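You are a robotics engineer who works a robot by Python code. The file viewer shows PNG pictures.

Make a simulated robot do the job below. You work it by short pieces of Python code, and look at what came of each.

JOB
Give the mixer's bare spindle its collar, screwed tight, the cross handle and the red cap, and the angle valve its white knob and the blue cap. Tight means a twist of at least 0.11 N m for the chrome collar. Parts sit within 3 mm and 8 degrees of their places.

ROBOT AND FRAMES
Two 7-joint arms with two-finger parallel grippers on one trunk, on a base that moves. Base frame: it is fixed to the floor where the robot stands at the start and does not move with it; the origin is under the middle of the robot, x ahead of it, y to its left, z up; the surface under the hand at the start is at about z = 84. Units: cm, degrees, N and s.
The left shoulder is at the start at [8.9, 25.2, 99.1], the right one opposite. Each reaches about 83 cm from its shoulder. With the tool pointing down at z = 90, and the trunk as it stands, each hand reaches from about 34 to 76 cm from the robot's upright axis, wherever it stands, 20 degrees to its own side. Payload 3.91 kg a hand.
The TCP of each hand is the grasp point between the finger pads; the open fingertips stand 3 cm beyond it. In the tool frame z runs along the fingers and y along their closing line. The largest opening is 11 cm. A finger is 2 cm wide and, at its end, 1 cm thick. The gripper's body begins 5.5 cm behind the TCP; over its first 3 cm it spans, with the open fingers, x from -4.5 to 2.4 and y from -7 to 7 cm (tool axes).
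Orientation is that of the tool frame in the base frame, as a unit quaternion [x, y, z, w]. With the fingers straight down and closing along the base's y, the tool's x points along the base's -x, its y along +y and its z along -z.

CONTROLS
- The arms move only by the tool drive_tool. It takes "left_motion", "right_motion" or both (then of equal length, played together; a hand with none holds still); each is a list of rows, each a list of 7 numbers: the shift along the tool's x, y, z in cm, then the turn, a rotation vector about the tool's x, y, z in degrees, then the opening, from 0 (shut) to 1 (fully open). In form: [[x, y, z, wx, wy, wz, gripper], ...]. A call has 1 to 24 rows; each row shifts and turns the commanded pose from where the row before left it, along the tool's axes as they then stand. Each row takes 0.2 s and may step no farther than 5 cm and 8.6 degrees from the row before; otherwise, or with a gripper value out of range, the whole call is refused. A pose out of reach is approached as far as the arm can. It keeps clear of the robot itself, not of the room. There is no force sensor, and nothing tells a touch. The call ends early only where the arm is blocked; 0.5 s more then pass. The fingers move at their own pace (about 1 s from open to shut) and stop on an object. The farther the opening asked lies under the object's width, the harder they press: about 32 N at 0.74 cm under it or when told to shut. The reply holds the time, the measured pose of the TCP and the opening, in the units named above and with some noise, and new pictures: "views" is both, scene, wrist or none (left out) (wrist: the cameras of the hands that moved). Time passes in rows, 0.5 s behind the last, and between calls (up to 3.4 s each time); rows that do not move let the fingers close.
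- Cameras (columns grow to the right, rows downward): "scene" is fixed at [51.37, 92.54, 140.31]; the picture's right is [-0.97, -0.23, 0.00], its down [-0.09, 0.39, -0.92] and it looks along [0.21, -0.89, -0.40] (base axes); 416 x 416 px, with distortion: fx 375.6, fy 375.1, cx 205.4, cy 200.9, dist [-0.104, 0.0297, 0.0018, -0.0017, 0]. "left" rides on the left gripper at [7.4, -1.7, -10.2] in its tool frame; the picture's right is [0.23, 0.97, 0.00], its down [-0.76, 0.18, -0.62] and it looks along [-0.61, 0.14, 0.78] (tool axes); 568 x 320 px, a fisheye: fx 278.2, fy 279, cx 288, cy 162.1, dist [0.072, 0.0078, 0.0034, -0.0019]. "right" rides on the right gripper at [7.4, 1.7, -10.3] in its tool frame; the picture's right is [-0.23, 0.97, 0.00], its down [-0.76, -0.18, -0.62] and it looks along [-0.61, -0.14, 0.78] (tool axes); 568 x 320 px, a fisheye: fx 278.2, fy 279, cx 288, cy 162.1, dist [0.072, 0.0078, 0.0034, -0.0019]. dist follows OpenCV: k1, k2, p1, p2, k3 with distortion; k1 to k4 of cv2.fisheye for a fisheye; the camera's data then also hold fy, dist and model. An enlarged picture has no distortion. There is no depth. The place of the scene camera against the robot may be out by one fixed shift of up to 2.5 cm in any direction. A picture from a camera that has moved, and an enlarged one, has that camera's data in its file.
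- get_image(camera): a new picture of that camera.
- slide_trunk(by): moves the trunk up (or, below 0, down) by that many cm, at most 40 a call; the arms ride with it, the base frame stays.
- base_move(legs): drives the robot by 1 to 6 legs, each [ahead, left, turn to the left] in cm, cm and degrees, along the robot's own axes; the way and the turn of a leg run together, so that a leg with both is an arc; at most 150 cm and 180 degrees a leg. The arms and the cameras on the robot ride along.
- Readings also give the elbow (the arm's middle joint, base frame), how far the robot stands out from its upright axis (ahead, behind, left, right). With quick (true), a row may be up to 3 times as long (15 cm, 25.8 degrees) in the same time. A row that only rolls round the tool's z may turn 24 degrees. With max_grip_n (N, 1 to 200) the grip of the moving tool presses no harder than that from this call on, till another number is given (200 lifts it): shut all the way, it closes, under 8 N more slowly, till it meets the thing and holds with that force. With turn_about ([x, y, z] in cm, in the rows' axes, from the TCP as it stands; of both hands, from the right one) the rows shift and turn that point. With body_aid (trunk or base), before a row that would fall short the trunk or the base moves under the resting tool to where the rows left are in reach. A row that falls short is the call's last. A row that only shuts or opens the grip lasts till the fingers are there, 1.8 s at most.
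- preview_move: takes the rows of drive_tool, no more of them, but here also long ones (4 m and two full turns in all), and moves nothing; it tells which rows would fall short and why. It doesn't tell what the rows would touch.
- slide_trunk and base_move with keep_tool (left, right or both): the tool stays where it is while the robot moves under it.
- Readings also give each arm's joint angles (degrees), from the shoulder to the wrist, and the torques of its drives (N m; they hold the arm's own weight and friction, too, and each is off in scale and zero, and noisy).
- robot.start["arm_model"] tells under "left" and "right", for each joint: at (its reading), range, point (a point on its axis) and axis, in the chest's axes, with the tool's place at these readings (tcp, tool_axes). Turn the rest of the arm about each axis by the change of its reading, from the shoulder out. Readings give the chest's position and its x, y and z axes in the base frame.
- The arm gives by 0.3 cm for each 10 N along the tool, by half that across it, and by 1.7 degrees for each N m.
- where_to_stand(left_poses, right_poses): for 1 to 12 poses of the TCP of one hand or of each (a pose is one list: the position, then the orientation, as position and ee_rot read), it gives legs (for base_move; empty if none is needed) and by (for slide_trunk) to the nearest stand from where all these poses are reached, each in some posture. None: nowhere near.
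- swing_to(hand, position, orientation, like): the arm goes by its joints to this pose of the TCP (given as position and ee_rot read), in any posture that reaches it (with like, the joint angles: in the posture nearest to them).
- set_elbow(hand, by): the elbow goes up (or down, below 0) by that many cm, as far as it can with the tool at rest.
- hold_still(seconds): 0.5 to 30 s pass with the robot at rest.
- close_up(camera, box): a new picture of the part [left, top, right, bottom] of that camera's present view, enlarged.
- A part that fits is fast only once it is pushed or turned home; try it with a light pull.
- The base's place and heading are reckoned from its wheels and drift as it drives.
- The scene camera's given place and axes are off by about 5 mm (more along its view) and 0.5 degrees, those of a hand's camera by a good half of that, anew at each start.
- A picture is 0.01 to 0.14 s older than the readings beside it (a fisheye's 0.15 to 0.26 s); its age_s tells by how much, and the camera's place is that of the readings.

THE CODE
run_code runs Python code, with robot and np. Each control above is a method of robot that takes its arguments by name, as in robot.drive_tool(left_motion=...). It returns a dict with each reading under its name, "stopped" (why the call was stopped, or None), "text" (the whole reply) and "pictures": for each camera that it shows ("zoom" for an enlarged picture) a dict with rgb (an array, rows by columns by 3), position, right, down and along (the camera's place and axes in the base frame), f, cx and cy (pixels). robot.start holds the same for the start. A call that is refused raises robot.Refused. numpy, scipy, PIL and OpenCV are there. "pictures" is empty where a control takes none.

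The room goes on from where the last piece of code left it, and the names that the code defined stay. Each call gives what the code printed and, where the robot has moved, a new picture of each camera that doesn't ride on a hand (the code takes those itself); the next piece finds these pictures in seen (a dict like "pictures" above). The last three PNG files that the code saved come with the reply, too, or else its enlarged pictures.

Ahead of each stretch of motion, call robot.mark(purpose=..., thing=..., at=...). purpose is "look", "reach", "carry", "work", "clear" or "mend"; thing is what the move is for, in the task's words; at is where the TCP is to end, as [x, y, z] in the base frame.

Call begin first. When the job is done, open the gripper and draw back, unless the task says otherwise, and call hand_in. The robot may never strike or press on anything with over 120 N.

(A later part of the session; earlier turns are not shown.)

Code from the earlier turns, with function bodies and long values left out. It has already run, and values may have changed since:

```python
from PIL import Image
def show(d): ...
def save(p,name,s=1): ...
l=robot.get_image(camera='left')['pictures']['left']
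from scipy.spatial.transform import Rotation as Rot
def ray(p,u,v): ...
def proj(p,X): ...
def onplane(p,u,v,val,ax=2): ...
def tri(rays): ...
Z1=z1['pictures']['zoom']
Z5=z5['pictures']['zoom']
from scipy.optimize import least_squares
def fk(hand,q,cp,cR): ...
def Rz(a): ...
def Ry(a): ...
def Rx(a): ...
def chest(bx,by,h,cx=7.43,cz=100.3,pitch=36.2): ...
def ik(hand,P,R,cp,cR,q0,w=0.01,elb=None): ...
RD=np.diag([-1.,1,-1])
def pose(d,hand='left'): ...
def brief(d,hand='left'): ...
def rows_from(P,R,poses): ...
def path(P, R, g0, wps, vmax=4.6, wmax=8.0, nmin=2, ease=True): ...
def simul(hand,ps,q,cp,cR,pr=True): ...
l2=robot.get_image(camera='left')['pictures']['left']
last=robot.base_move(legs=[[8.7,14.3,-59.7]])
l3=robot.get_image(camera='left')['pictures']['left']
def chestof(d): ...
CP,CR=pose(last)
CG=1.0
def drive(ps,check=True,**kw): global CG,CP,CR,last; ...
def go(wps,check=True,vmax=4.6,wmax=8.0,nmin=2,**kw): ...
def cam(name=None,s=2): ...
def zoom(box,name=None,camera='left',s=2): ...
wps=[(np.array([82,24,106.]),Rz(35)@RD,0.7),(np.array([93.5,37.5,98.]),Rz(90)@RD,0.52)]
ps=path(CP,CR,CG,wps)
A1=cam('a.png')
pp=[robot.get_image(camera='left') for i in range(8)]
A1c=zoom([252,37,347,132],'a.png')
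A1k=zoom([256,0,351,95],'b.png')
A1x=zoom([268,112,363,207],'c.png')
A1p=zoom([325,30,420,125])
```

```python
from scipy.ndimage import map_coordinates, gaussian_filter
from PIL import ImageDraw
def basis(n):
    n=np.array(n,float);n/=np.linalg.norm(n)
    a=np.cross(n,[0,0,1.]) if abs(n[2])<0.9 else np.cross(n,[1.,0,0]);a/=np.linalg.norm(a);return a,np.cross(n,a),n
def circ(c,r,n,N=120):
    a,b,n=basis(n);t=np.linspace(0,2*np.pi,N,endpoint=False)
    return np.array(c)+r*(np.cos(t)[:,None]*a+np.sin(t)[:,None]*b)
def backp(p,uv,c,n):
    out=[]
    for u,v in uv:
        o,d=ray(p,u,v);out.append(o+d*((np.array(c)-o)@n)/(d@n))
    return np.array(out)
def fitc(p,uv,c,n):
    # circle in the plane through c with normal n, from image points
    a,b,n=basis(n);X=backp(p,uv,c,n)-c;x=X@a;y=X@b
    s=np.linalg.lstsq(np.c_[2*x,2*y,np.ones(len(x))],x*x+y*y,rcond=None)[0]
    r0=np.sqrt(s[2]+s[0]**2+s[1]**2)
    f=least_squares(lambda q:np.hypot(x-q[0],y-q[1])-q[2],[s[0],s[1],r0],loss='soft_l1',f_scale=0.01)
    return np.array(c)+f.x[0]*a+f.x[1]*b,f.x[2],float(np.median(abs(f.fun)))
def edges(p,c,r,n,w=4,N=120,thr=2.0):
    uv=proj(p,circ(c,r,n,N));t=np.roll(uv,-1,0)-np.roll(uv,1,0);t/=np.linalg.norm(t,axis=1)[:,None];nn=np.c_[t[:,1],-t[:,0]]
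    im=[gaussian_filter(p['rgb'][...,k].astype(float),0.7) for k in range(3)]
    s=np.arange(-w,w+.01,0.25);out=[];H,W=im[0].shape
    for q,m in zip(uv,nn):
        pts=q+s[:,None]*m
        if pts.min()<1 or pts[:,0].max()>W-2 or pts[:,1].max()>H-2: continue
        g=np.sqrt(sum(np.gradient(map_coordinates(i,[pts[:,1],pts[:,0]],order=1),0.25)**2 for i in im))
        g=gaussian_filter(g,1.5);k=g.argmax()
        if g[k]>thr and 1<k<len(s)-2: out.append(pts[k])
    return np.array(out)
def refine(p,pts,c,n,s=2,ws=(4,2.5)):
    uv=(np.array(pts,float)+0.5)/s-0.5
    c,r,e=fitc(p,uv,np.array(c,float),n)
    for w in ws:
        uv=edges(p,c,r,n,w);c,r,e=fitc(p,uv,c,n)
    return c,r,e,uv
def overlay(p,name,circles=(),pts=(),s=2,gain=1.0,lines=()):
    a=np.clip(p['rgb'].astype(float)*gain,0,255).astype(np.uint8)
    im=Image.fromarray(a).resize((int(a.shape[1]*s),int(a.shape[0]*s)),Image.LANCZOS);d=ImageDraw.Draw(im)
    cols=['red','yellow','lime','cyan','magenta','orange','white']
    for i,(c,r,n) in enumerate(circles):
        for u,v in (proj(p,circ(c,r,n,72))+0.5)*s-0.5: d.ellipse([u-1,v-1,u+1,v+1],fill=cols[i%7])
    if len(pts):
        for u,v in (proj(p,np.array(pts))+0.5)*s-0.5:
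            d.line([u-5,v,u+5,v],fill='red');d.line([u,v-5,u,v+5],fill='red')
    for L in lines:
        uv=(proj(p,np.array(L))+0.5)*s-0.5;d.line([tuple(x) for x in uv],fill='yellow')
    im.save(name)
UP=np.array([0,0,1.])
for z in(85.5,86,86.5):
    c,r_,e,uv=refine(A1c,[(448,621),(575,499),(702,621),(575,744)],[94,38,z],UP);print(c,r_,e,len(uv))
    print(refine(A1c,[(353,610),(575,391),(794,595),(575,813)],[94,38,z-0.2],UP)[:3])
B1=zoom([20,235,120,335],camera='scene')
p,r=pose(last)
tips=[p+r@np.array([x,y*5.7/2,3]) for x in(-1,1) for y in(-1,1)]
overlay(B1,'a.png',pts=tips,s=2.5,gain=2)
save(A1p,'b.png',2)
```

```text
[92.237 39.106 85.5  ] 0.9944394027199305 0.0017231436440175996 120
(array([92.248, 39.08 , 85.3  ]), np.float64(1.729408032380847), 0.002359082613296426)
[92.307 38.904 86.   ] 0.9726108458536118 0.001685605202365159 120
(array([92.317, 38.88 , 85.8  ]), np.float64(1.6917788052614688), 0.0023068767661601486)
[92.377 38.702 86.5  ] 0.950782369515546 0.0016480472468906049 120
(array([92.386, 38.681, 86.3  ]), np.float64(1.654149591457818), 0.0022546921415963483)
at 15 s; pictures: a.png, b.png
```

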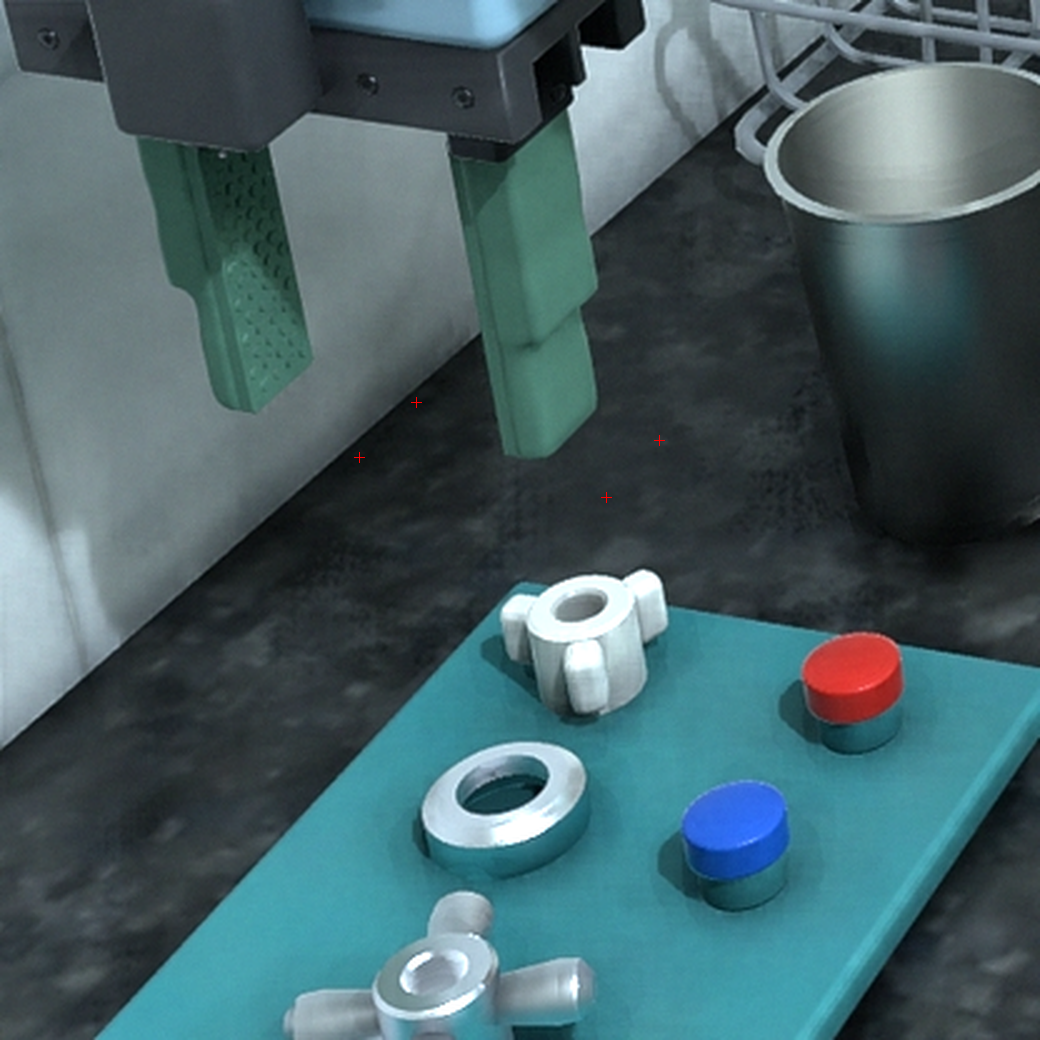

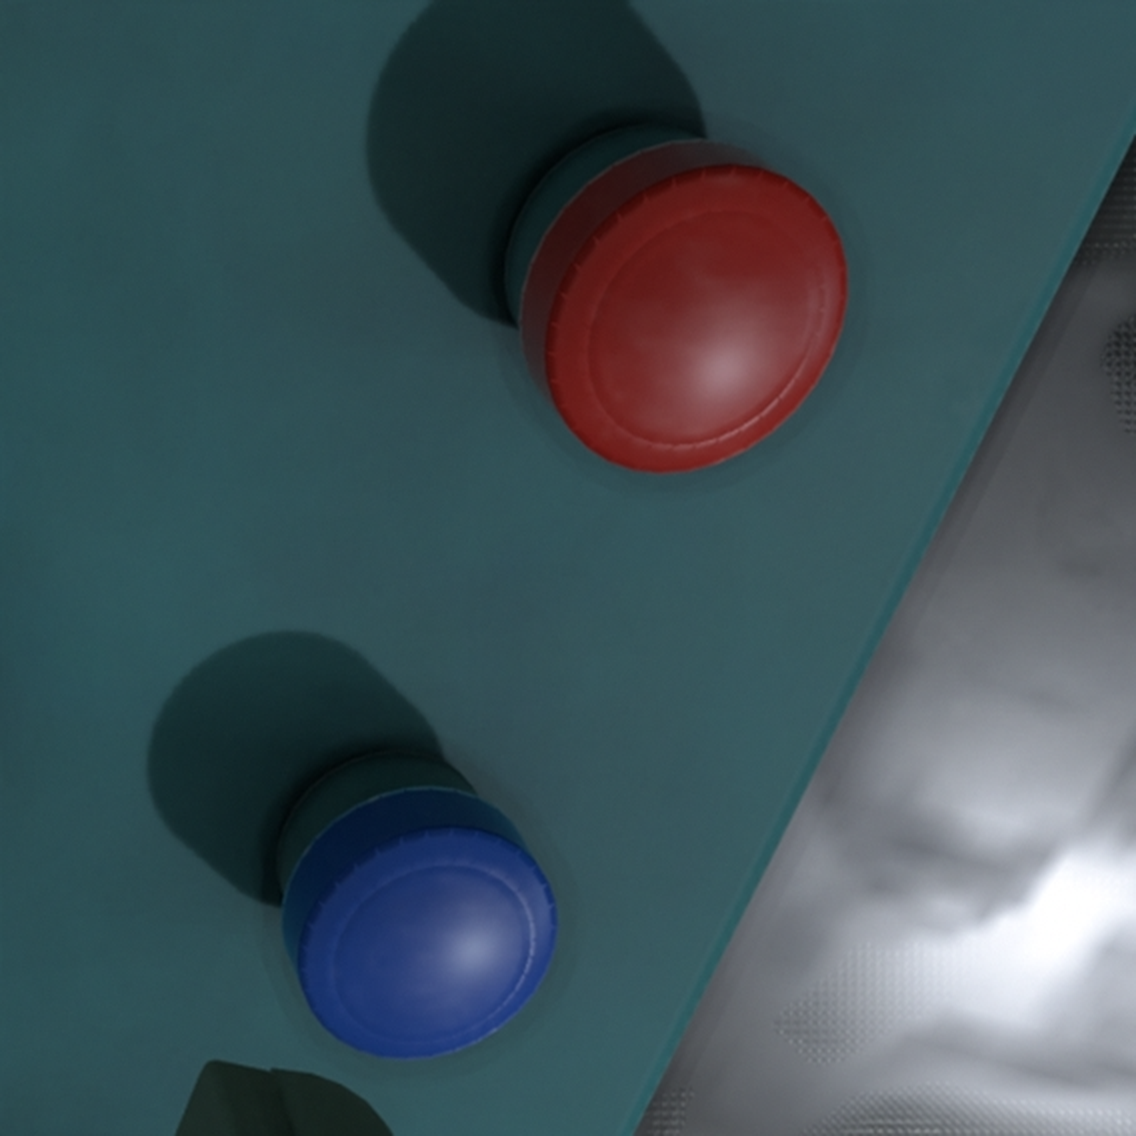

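```python
def px(u,v,s=2): return ((u+0.5)/s-0.5,(v+0.5)/s-0.5)
def shifted(p,d):
    q=dict(p);q['position']=np.array(p['position'])+d;return q
def scene_shift(pic,X,uv):
    f=least_squares(lambda d:np.r_[(proj(shifted(pic,d),X)-uv).ravel(),0.3*(d-np.array([-2,0.5,0]))],np.zeros(3));return f.x,f.fun
X=np.array([p+r@np.array(v) for v in([-1,-2.85,3],[1,-2.85,3],[-1,2.85,3])]);print(X)
if X[0,0]<X[2,0]: X=np.array([p+r@np.array(v) for v in([-1,2.85,3],[1,2.85,3],[-1,-2.85,3])])
dS,res=scene_shift(B1,X,np.array([px(256,413,2.5),px(314,358,2.5),px(502,455,2.5)]));print(dS,res)
Z5s=shifted(Z5,dS)
def cen(p,pts,z,s=2):
    c,r_,e,uv=refine(p,pts,[93,38,z],UP,s=s);return c,r_,e
for nm,(pa,ptsa),ptsb in(('collar',(A1c,[(448,621),(575,499),(702,621),(575,744)]),[(342,395),(415,344),(469,372),(395,424)]),
    ('knob',(A1k,[(477,436),(570,337),(660,438),(570,541)]),[(471,147),(518,115),(549,131),(505,162)]),
    ('cross',(A1x,[(491,635),(570,572),(647,628),(570,693)]),[(267,648),(320,608),(360,632),(310,673)])):
    ca,ra,ea=cen(pa,ptsa,86);cb,rb,eb=cen(Z5s,ptsb,86,2.4)
    Xc,e=tri([ray(pa,*proj(pa,ca)[0]),ray(Z5s,*proj(Z5s,cb)[0])])
    print(nm,Xc,e,cen(pa,ptsa,Xc[2])[1:],cen(Z5s,ptsb,Xc[2],2.4)[1:])
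print('red',tri([ray(A1p,*px(700,322)),ray(Z5s,*px(882,219,2.4))]))
print('blue',tri([ray(A1p,*px(430,945)),ray(Z5s,*px(722,424,2.4))]))
Z1s=shifted(Z1,dS)
print('mat',tri([ray(A1,*px(467,339)),ray(Z1s,27,297)]),tri([ray(A1,*px(852,47)),ray(Z1s,391,124)]))
F1=zoom([190,80,270,160]);F2=zoom([310,100,390,180])
tips=[p+r@np.array([x,y*5.7/2,z]) for x in(-1,1) for y in(-1,1) for z in(3,1,-1)]
overlay(F1,'a.png',pts=tips,gain=2.5);overlay(F2,'b.png',pts=tips,gain=2.5)
```

```text
[[96.644 38.429 94.967]
 [96.636 36.429 94.973]
 [90.944 38.454 94.967]]
[-1.95  -0.4   -1.034] [-0.425  0.293  0.357  0.549  0.075 -0.813  0.015 -0.27  -0.31 ]
collar [92.316 38.682 86.447] [0.06769876609876584, 0.06769876609876241] (np.float64(0.9530829375766897), 0.001652006504768655) (np.float64(0.9329092684787131), 0.005315507998289892)
knob [93.2   34.049 87.353] [0.09714219013423074, 0.09714219013427285] (np.float64(0.625202462520207), 0.0017744244731995318) (np.float64(0.515574447307883), 0.00996148034053257)
cross [89.217 45.3   88.05 ] [0.0034362856067693104, 0.003436285606730425] (np.float64(0.6169629068812602), 0.0028417012130096397) (np.float64(0.6108048843404548), 0.0050261034348106914)
red (array([86.59 , 33.929, 86.981]), [0.009381236711710551, 0.009381236711674052])
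blue (array([86.565, 38.96 , 87.069]), [0.01650503606986138, 0.016505036069884606])
mat (array([96.858, 49.982, 85.154]), [0.1706433145872499, 0.17064331458727441]) (array([83.286, 30.781, 84.805]), [0.0023408297429948757, 0.0023408297429863304])
at 15 s; pictures: a.png, b.png
```

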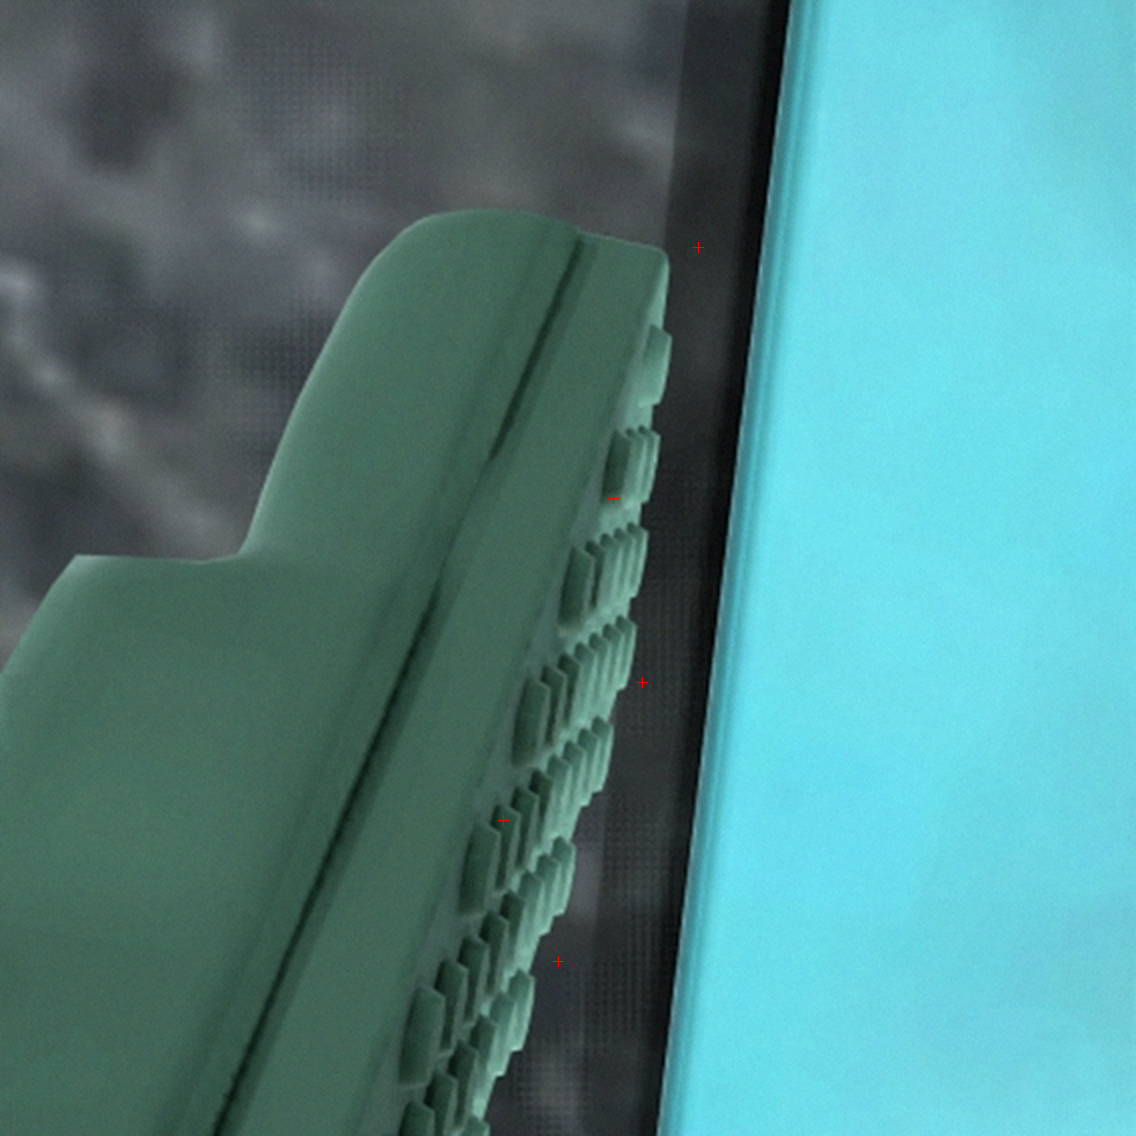

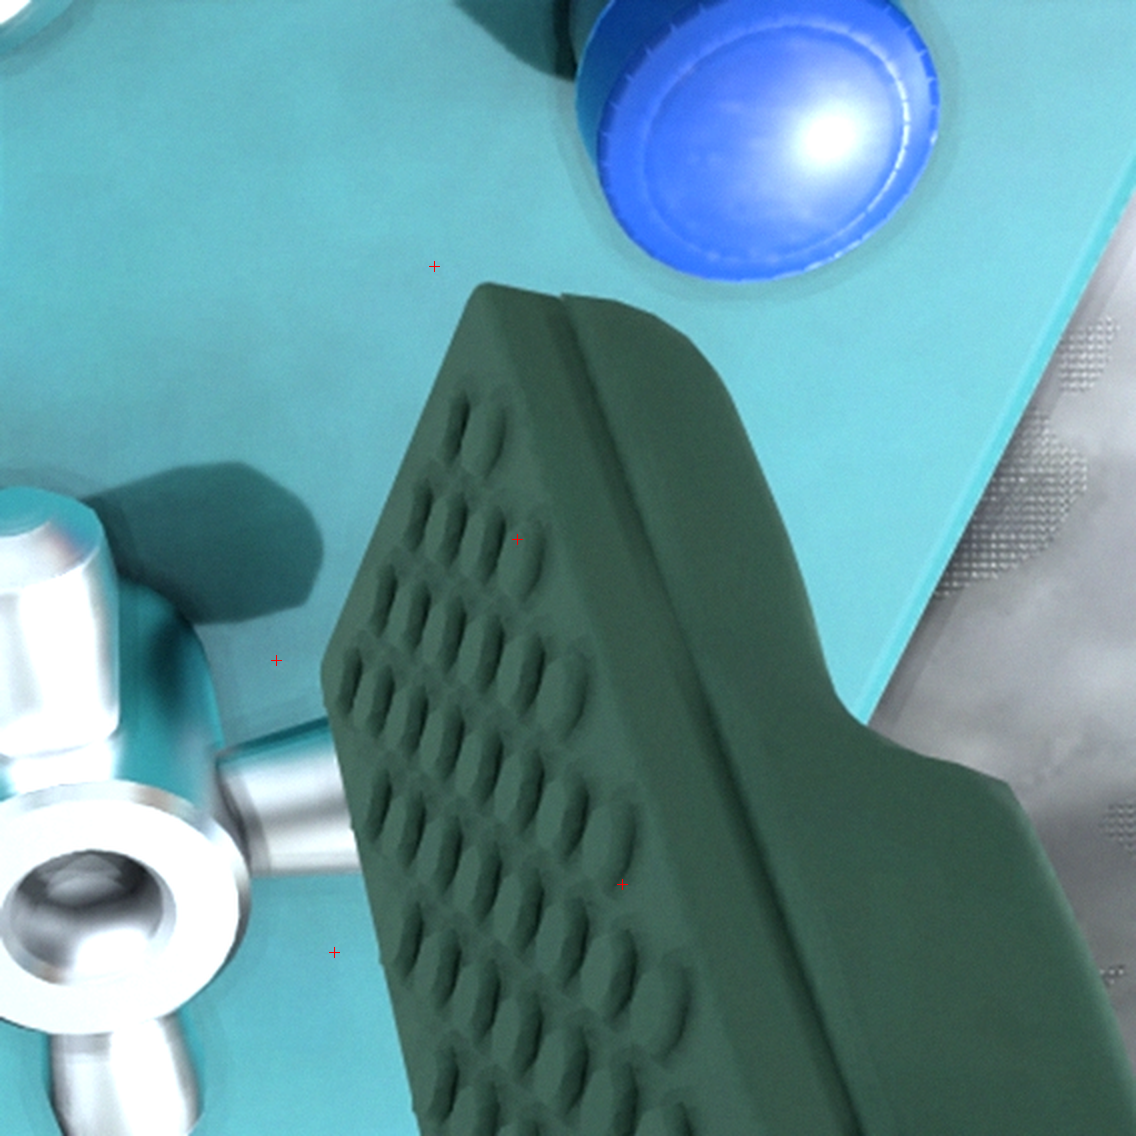

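```python
def crop(p,box,s,gain=2.5):
    a=np.clip(p['rgb'].astype(float)*gain,0,255).astype(np.uint8)
    return Image.fromarray(a).crop(box).resize(((box[2]-box[0])*s,(box[3]-box[1])*s),Image.BICUBIC)
avg=dict(l3);avg['rgb']=l3['rgb']
im=Image.new('RGB',(1200,1200))
im.paste(crop(l3,(150,75,210,135),10),(0,0));im.paste(crop(l3,(360,115,420,175),10),(600,0))
im.paste(crop(l2,(150,75,210,135),10),(0,600));im.paste(crop(l2,(360,115,420,175),10),(600,600));im.save('a.png')
def camtool(pic,P,R):
    return R.T@(pic['position']-P),R.T@np.stack([pic['right'],pic['down'],pic['along']],1)
print(camtool(A1,p,r));print(camtool(l,*pose(robot.start)))
```

```text
(array([  7.562,  -1.662, -10.289]), array([[ 0.228, -0.761, -0.607],
       [ 0.974,  0.181,  0.139],
       [ 0.004, -0.623,  0.782]]))
(array([  7.317,  -1.665, -10.23 ]), array([[ 0.228, -0.763, -0.605],
       [ 0.974,  0.179,  0.141],
       [ 0.001, -0.622,  0.783]]))
at 15 s; pictures: a.png
```

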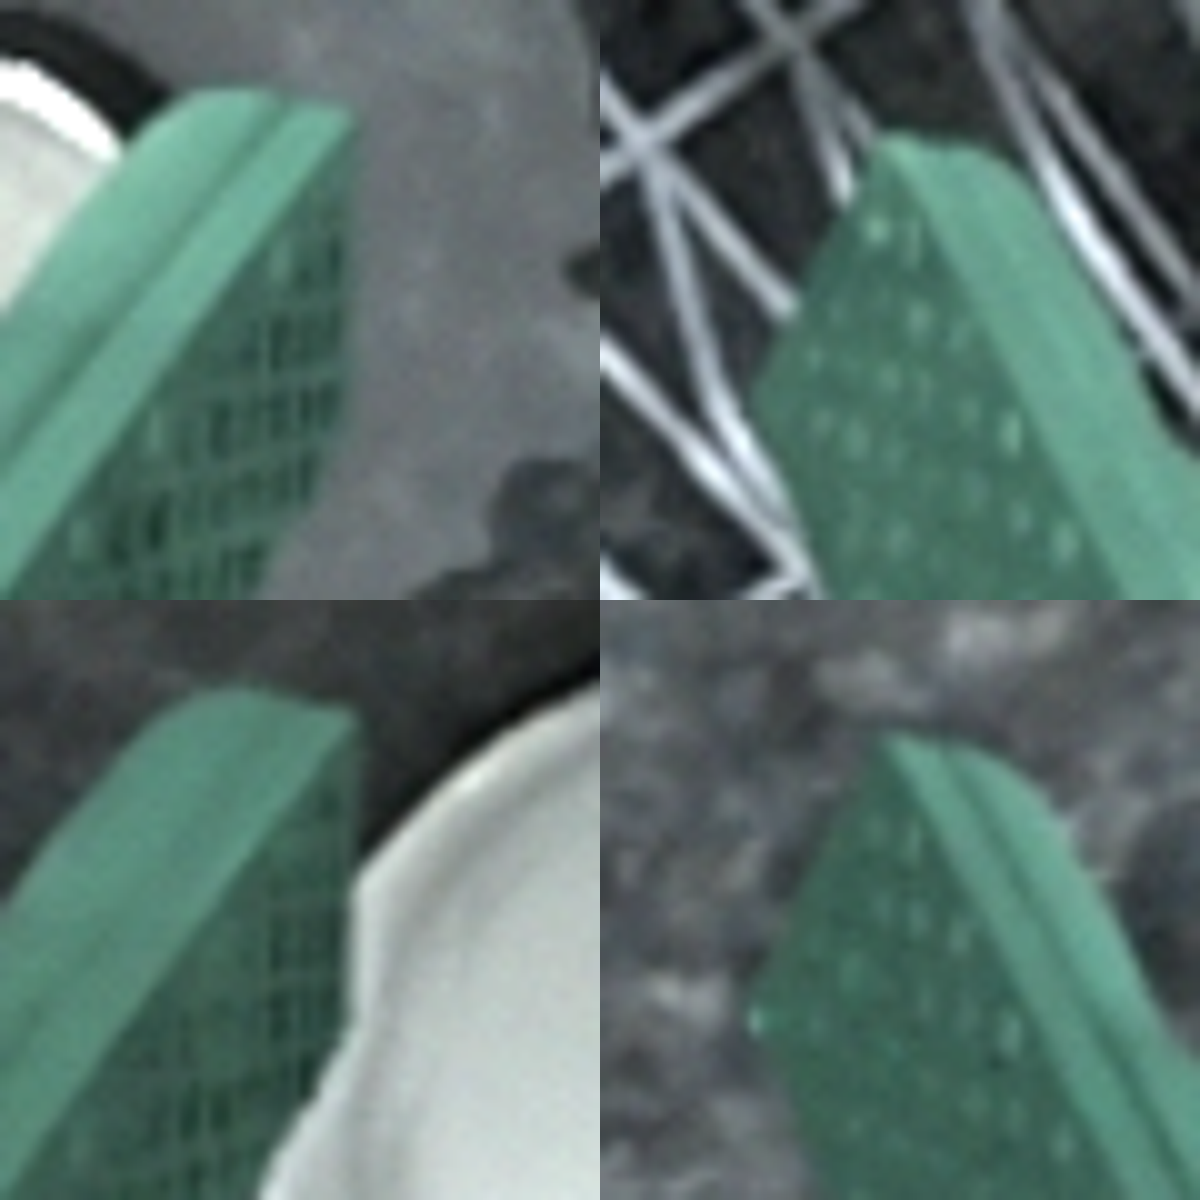

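```python
M0=np.array([[0.2266,-0.762,-0.607],[0.974,0.178,0.141],[0,-0.622,0.782]]);u_,_,v_=np.linalg.svd(M0);M0=u_@v_
T0=np.array([7.4,-1.68,-10.25])
MT,MR=T0.copy(),M0.copy()
def place(pic,P=np.zeros(3),R=np.eye(3),mt=None,mr=None):
    mt=MT if mt is None else mt;mr=MR if mr is None else mr
    q=dict(pic);q['position']=P+R@mt;C=R@mr;q['right'],q['down'],q['along']=C[:,0],C[:,1],C[:,2];return q
obsF=[(l3,11.0,(1,-1),(185.3,85.3),1),(l3,11.0,(-1,-1),(184.7,117.5),.5),(l3,11.0,(1,1),(387.4,127.5),1),(l3,11.0,(-1,1),(374.4,155.5),1),
      (F1,5.72,(1,-1),px(669,250),.3),(F2,5.72,(1,1),px(481,279),.3),(F2,5.72,(-1,1),px(318,668),.3)]
def resF(x):
    mt=T0+x[:3];mr=Rot.from_rotvec(np.radians(x[3:6])).as_matrix()@M0;e=[]
    for pic,o,(sx,sy),uv,w in obsF:
        e+=list((proj(place(pic,mt=mt,mr=mr),[sx*(1+x[7]),sy*(o/2+x[6]),3])[0]-uv)*w/0.25)
    return np.r_[e,x[:3]/0.25,x[3:6]/0.25,(x[6]-0.03)/0.05,x[7]/0.02]
f=least_squares(resF,np.zeros(8));print(f.x,f.fun.round(1));print(np.sqrt(np.diag(np.linalg.inv(f.jac.T@f.jac))))
MT=T0+f.x[:3];MR=Rot.from_rotvec(np.radians(f.x[3:6])).as_matrix()@M0;PADB=f.x[6]
def fkpose(d):
    a,b,_=fk('left',d['left_joint angles'],*chestof(d));return a,b
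print(fkpose(last)[0],pose(last)[0],CP)
Pa=np.array([93.7,37.45,97.98]);Ra=CR.copy()
X=np.array([Pa+Ra@np.array([x,y*(2.86+PADB),3]) for x,y in((-1,-1),(1,-1),(-1,1))])
dS,res=scene_shift(B1,X,np.array([px(256,413,2.5),px(314,358,2.5),px(502,455,2.5)]));print(dS,res)
Z5s=shifted(Z5,dS)
for nm,(pa,ptsa),ptsb in(('collar',(A1c,[(448,621),(575,499),(702,621),(575,744)]),[(342,395),(415,344),(469,372),(395,424)]),
    ('cross',(A1x,[(491,635),(570,572),(647,628),(570,693)]),[(267,648),(320,608),(360,632),(310,673)])):
    pa=place(pa,Pa,Ra)
    ca,ra,ea=cen(pa,ptsa,86);cb,rb,eb=cen(Z5s,ptsb,86,2.4)
    Xc,e=tri([ray(pa,*proj(pa,ca)[0]),ray(Z5s,*proj(Z5s,cb)[0])])
    print(nm,Xc,e,cen(pa,ptsa,Xc[2]),cen(Z5s,ptsb,Xc[2],2.4))
    if nm=='collar': cc=cen(Z5s,ptsb,Xc[2],2.4)[0]
overlay(Z5s,'a.png',circles=[(cc,0.94,UP),(cc-[0,0,0.3],1.64,UP),(cc-[0,0,1.2],1.64,UP)],s=2.6,gain=2.2)
```

```text
[-0.049 -0.116  0.313 -0.347  0.022 -0.204  0.07  -0.029] [ 2.   2.7 -0.1  1.6  2.2  2.6  0.1 -2.2 -0.7 -2.2 -0.9 -0.4 -0.3  0.8
 -0.2 -0.5  1.3 -1.4  0.1 -0.8  0.8 -1.4]
[0.058 0.05  0.052 0.168 0.228 0.097 0.012 0.006]
[93.734 37.4   97.927] [93.79 37.45 97.97] [93.5 37.5 98. ]
[-3.252  1.095  0.186] [-0.3    0.175 -0.266  1.067  0.555 -1.198 -0.376  0.179  0.056]
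collar [92.143 38.796 86.294] [0.0850178594042656, 0.08501785940428867] (array([92.212, 38.847, 86.294]), np.float64(0.9466035919191502), 0.0003751593162663047) (array([92.074, 38.752, 86.294]), np.float64(0.9571569373152873), 0.005453569975747752)
cross [89.034 45.449 87.807] [0.0234668885457176, 0.023466888545741544] (array([89.016, 45.433, 87.807]), np.float64(0.6160966785304848), 0.004277686965955874) (array([89.062, 45.455, 87.807]), np.float64(0.6285077718273695), 0.0052498631812437635)
at 15 s; pictures: a.png
```

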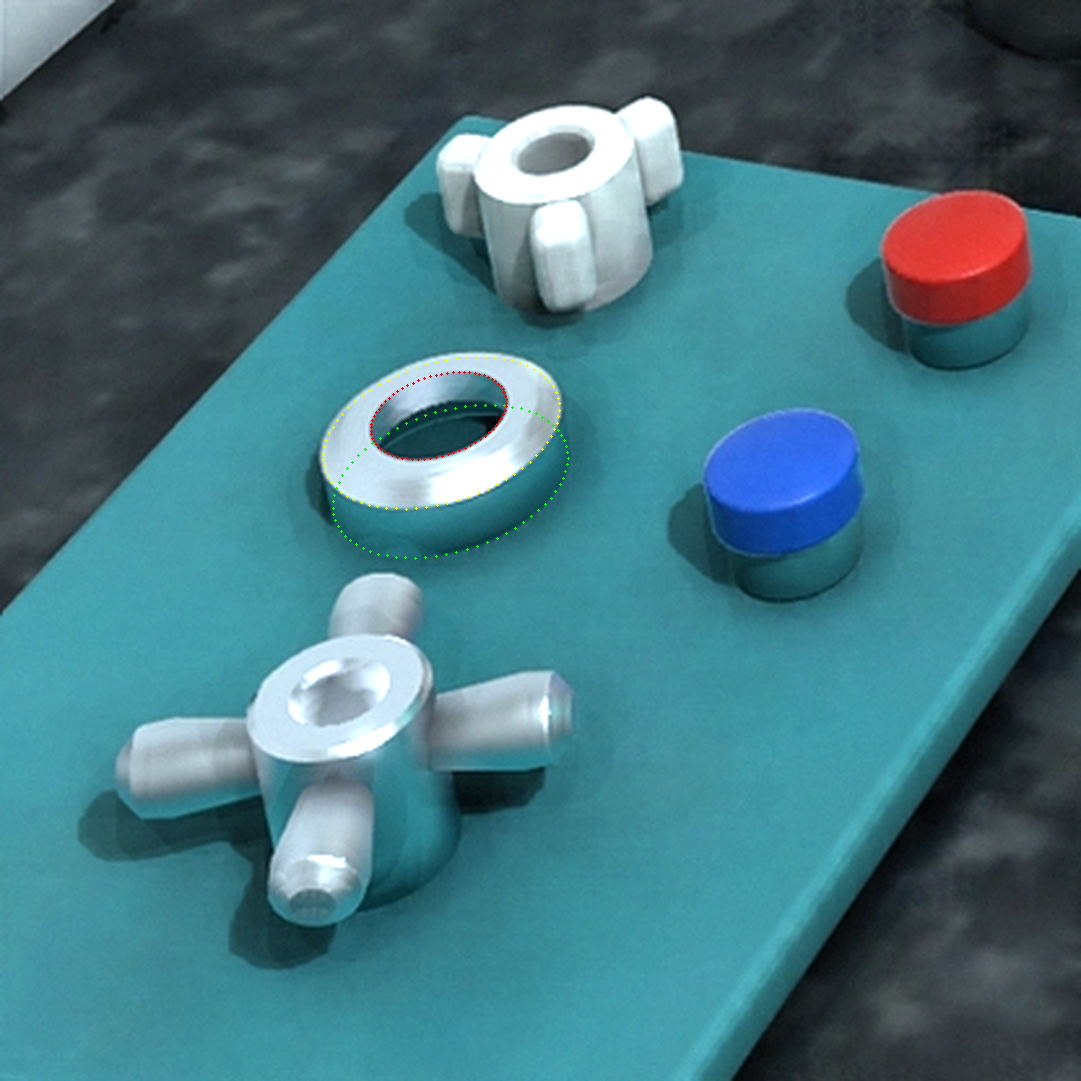

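```python
CP=CP+np.array([0.2,-0.05,-0.02])
go([([92.2,38.85,90.3],CR,4.7/11)],vmax=3.0)
A2=cam('a.png');P2=CP.copy();R2=CR.copy();d2=last
print(fkpose(last)[0],A2['position']-CR@T0)
uv=proj(place(A2,CP,CR),[92.2,38.85,86.3])[0]
A2c=zoom([uv[0]-48,uv[1]-48,uv[0]+48,uv[1]+48],'b.png')
B2=zoom([35,275,105,345],camera='scene')
overlay(B2,'c.png',s=2.6,gain=2.2)
```

```text
at [92.11 38.9  90.26] err [-0.09  0.05 -0.04] rot err [-0.16  0.   -0.24] open 4.71 q [78.2, 113.1, -82.7, 60.7, -59.8, 71.6, -87.8] tau [-0.85, 14.9, 5.81, -4.02, 0.02, -0.01, -0.03] elbow [62.46, 37.34, 117.25]
[92.165 38.946 90.236] [92.12 38.91 90.29]
at 17 s; pictures: scene, a.png, b.png, c.png
```

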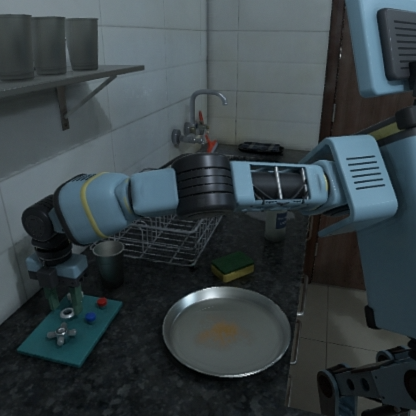

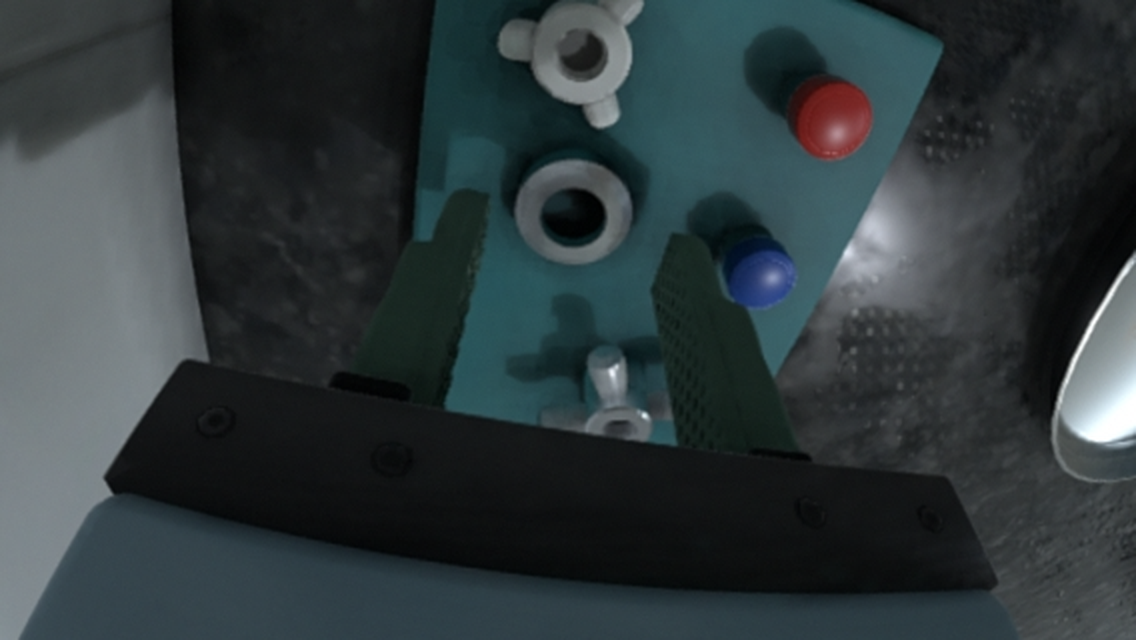

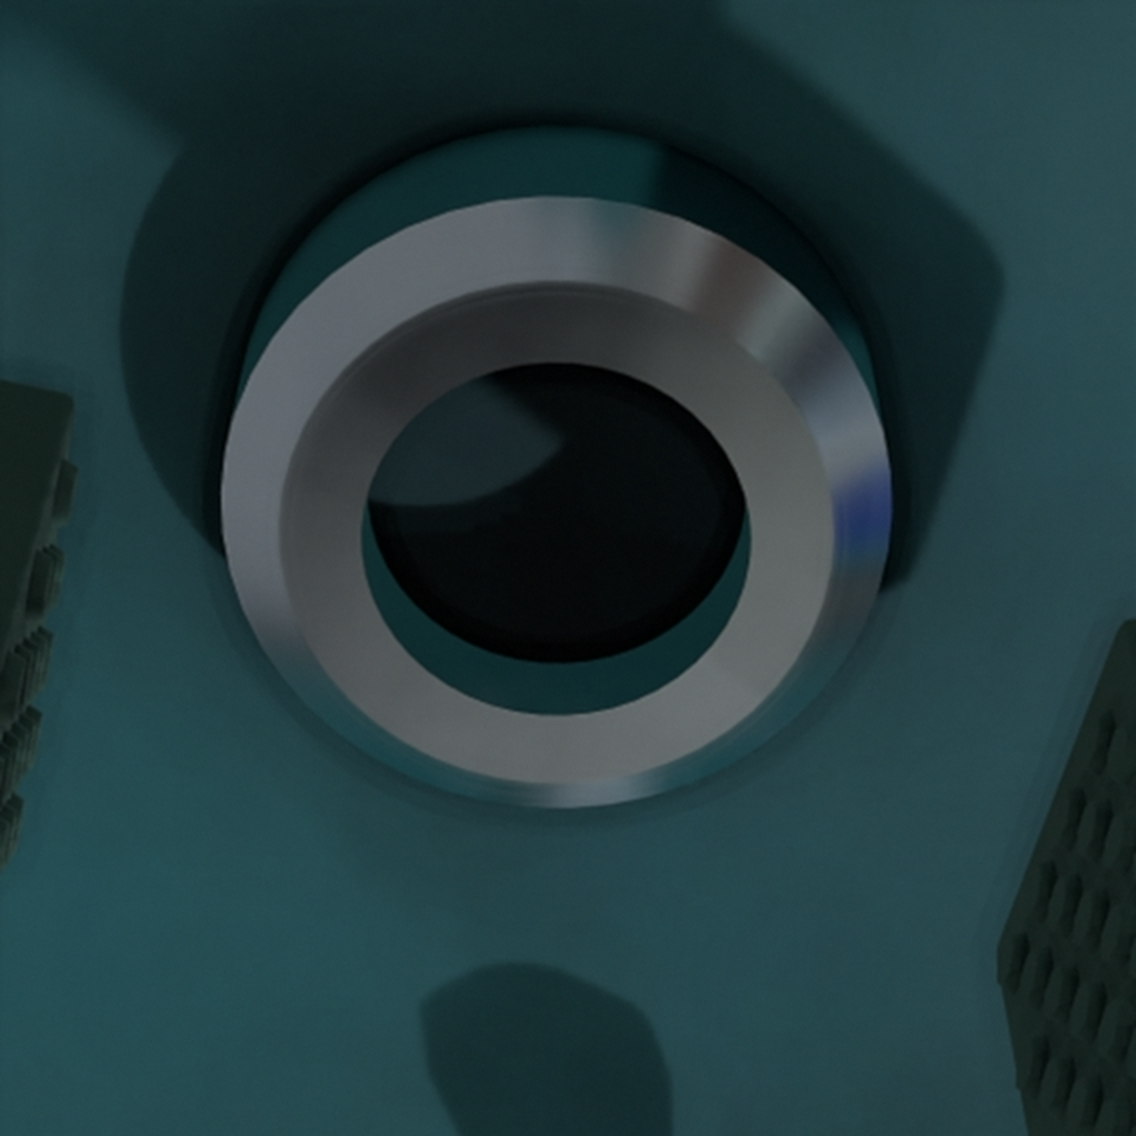

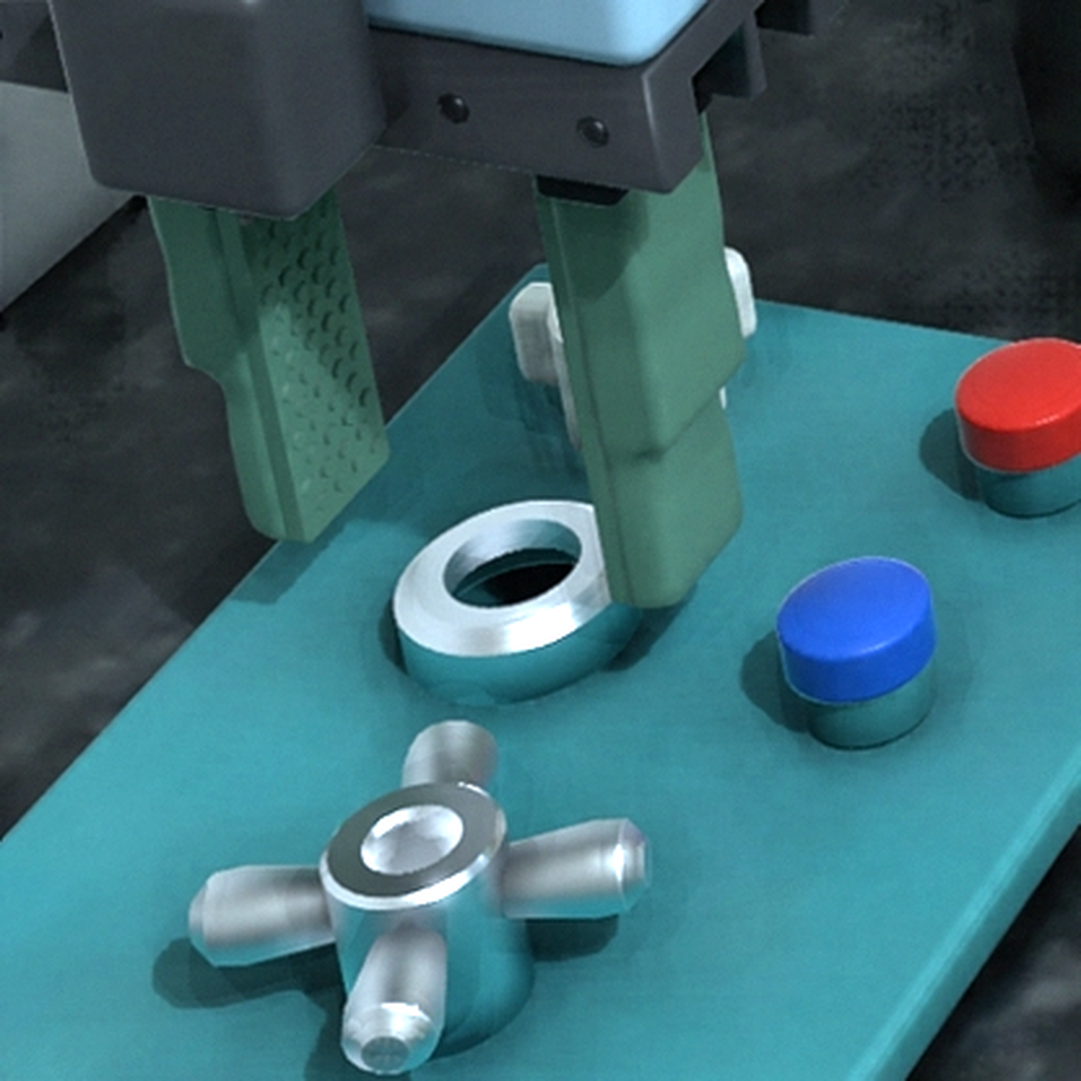

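```python
print(Rot.from_matrix(pose(last)[1]@(Rz(90)@RD).T).as_rotvec(degrees=True))
Rm=pose(last)[1]
Pa=np.array([93.75,37.43,97.96]);Pb=np.array([92.13,38.91,90.26])
a1=place(A1c,Pa,Rm);a2=place(A2c,Pb,Rm)
for z in(86.0,86.2,86.4,86.6):
    print(z,cen(a1,[(448,621),(575,499),(702,621),(575,744)],z),cen(a2,[(362,542),(556,363),(750,535),(556,715)],z))
X=np.array([Pb+Rm@np.array([x*0.97,y*(2.35+PADB),3]) for x,y in((-1,-1),(1,-1),(-1,1))])
dS2,res=scene_shift(B2,X,np.array([px(309,543,2.6),px(391,456,2.6),px(609,600,2.6)]));print(dS2,res)
Z5s=shifted(Z5,dS2);ptsb=[(342,395),(415,344),(469,372),(395,424)]
ca=cen(a2,[(362,542),(556,363),(750,535),(556,715)],86.3)[0];cb=cen(Z5s,ptsb,86.3,2.4)[0]
Xc,e=tri([ray(a2,*proj(a2,ca)[0]),ray(Z5s,*proj(Z5s,cb)[0])]);print(Xc,e)
ci,ri,_=cen(a2,[(362,542),(556,363),(750,535),(556,715)],Xc[2]);print(ci,ri)
def fit_level(p,pts,c,n,s=2,w=3):
    # circle coaxial with (c,n): solve offset along n and radius
    uv=(np.array(pts,float)+0.5)/s-0.5
    def f(q,uv):
        X=backp(p,uv,c+q[0]*n,n);return np.linalg.norm(X-(c+q[0]*n),axis=1)-q[1]
    q=least_squares(f,[0,1],args=(uv,)).x
    if w:
        uv=edges(p,c+q[0]*n,q[1],n,w);q=least_squares(f,q,args=(uv,),loss='soft_l1',f_scale=0.005).x
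    return q,float(np.median(abs(f(q,uv))))
print('outer top',fit_level(a2,[(221,505),(556,196),(890,490),(556,806)],ci,UP))
print('flat',fit_level(a2,[(279,540),(556,282),(833,535),(556,782)],ci,UP))
print('bottom',fit_level(a2,[(556,126),(400,167),(720,170),(290,280),(830,292)],ci,UP,w=0))
print('bore bottom',fit_level(a2,[(372,520),(440,622),(556,662),(680,622),(744,510)],ci,UP,w=0))
```

```text
[-0.162  0.    -0.243]
86.0 (array([92.227, 38.909, 86.   ]), np.float64(0.9578675490879851), 0.0005920530506010602) (array([92.184, 38.823, 86.   ]), np.float64(0.9712514566154388), 0.002373440358713952)
86.2 (array([92.257, 38.828, 86.2  ]), np.float64(0.9491264197553675), 0.0005867891811608406) (array([92.208, 38.722, 86.2  ]), np.float64(0.9575859840978328), 0.002340436973234772)
86.4 (array([92.287, 38.748, 86.4  ]), np.float64(0.9403852954066902), 0.0005815210992169417) (array([92.232, 38.62 , 86.4  ]), np.float64(0.9439205407870046), 0.002307469306358334)
86.6 (array([92.317, 38.668, 86.6  ]), np.float64(0.9316441761740613), 0.0005762488621544604) (array([92.256, 38.518, 86.6  ]), np.float64(0.9302771793191238), 0.002244522217280498)
[-2.836  0.644 -0.092] [ 0.242  0.274 -0.716  0.423  0.456 -0.678 -0.251  0.043 -0.028]
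[92.22  38.643 86.347] [0.006647956494103319, 0.006647956494120142]
[92.226 38.647 86.347] 0.9475457105224271
outer top (array([-0.247,  1.65 ]), 0.0031113530321126293)
flat (array([0.003, 1.349]), 0.0024216536158230273)
bottom (array([-1.398,  1.55 ]), 0.00887667390041158)
bore bottom (array([-0.516,  0.938]), 0.009558324482793146)
at 17 s; pictures: none, as the robot has not moved
```

```python
def fit5(p,uvs,spec,c,n):
    # coaxial circles spec=[(offset,radius)], free centre (3) and normal (2)
    a,b,n=basis(n)
    def f(q):
        nn=n+q[3]*a+q[4]*b;nn/=np.linalg.norm(nn);e=[]
        for uv,(o,r_) in zip(uvs,spec):
            cc=q[:3]+o*nn;e+=list(np.linalg.norm(backp(p,uv,cc,nn)-cc,axis=1)-r_)
        return np.array(e)
    s=least_squares(f,np.r_[c,0,0],loss='soft_l1',f_scale=0.005);q=s.x
    nn=n+q[3]*a+q[4]*b;nn/=np.linalg.norm(nn)
    return q[:3],nn,float(np.median(abs(s.fun)))
for a,pts in((a1,[(448,621),(575,499),(702,621),(575,744)]),(a2,[(362,542),(556,363),(750,535),(556,715)])):
    c,r_,e=cen(a,pts,86.3)
    u1=edges(a,c,r_,UP,2.5);u2=edges(a,c-0.25*UP,1.65*r_/0.95,UP,3)
    for uu,sp in(([u1],[(0,0.95)]),([u2],[(-0.25,1.65)]),([u1,u2],[(0,.95),(-0.25,1.65)])):
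        o=fit5(a,uu,sp,c,UP);print(o[0],np.degrees(o[1][:2]),o[2])
X=backp(a2,[px(556,126)],ci-1.1*UP,UP);print(np.linalg.norm((X-ci)[0,:2]))
X=backp(a2,[px(556,126)],ci-1.2*UP,UP);print(np.linalg.norm((X-ci)[0,:2]))
```

```text
[92.251 38.844 86.159] [ 0.363 -0.158] 0.0012318838734853288
[92.266 38.803 86.257] [ 0.121 -0.035] 0.0015262475545262388
[92.264 38.81  86.243] [0.135 0.047] 0.002069115056148929
[92.22  38.677 86.287] [ 0.715 -0.256] 0.0007632405991500613
[92.224 38.655 86.329] [ 0.587 -0.193] 0.0012141363418562978
[92.223 38.659 86.321] [ 0.624 -0.168] 0.0015996560283594863
1.6601947713875815
1.6227784397293974
at 17 s; pictures: none, as the robot has not moved
```

```python
CP=Pb.copy();CR=Rm.copy()
RM90=Rz(90)@RD
go([([92.22,38.67,88.37],RM90,4.7/11)],vmax=1.0)
drive([(CP,CR,0.0)],max_grip_n=20)
G1=cam('a.png')
uv=proj(place(G1),[0,0,2.1])[0];print(uv)
G1c=zoom([uv[0]-48,uv[1]-48,uv[0]+48,uv[1]+48],'b.png')
overlay(zoom([35,275,105,345],camera='scene'),'c.png',s=2.6,gain=2.2)
```

```text
at [92.32 38.71 88.29] err [ 0.1   0.04 -0.08] rot err [0.24 0.08 0.16] open 4.71 q [78.2, 111.4, -84.9, 60.2, -59.3, 69.4, -87.2] tau [-0.01, 15.89, 4.92, -4.16, 0.09, -0.06, -0.08] elbow [63.11, 37.15, 116.62]
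at [92.32 38.71 88.28] err [ 0.1   0.04 -0.09] rot err [ 0.16 -0.    0.16] open 3.27 q [78.2, 111.4, -84.9, 60.2, -59.2, 69.4, -87.4] tau [-0.68, 15.18, 5.84, -3.63, -0.02, 0.04, 0.0] elbow [63.03, 37.24, 116.61]
[287.734 130.831]
at 19 s; pictures: scene, a.png, b.png, c.png
```

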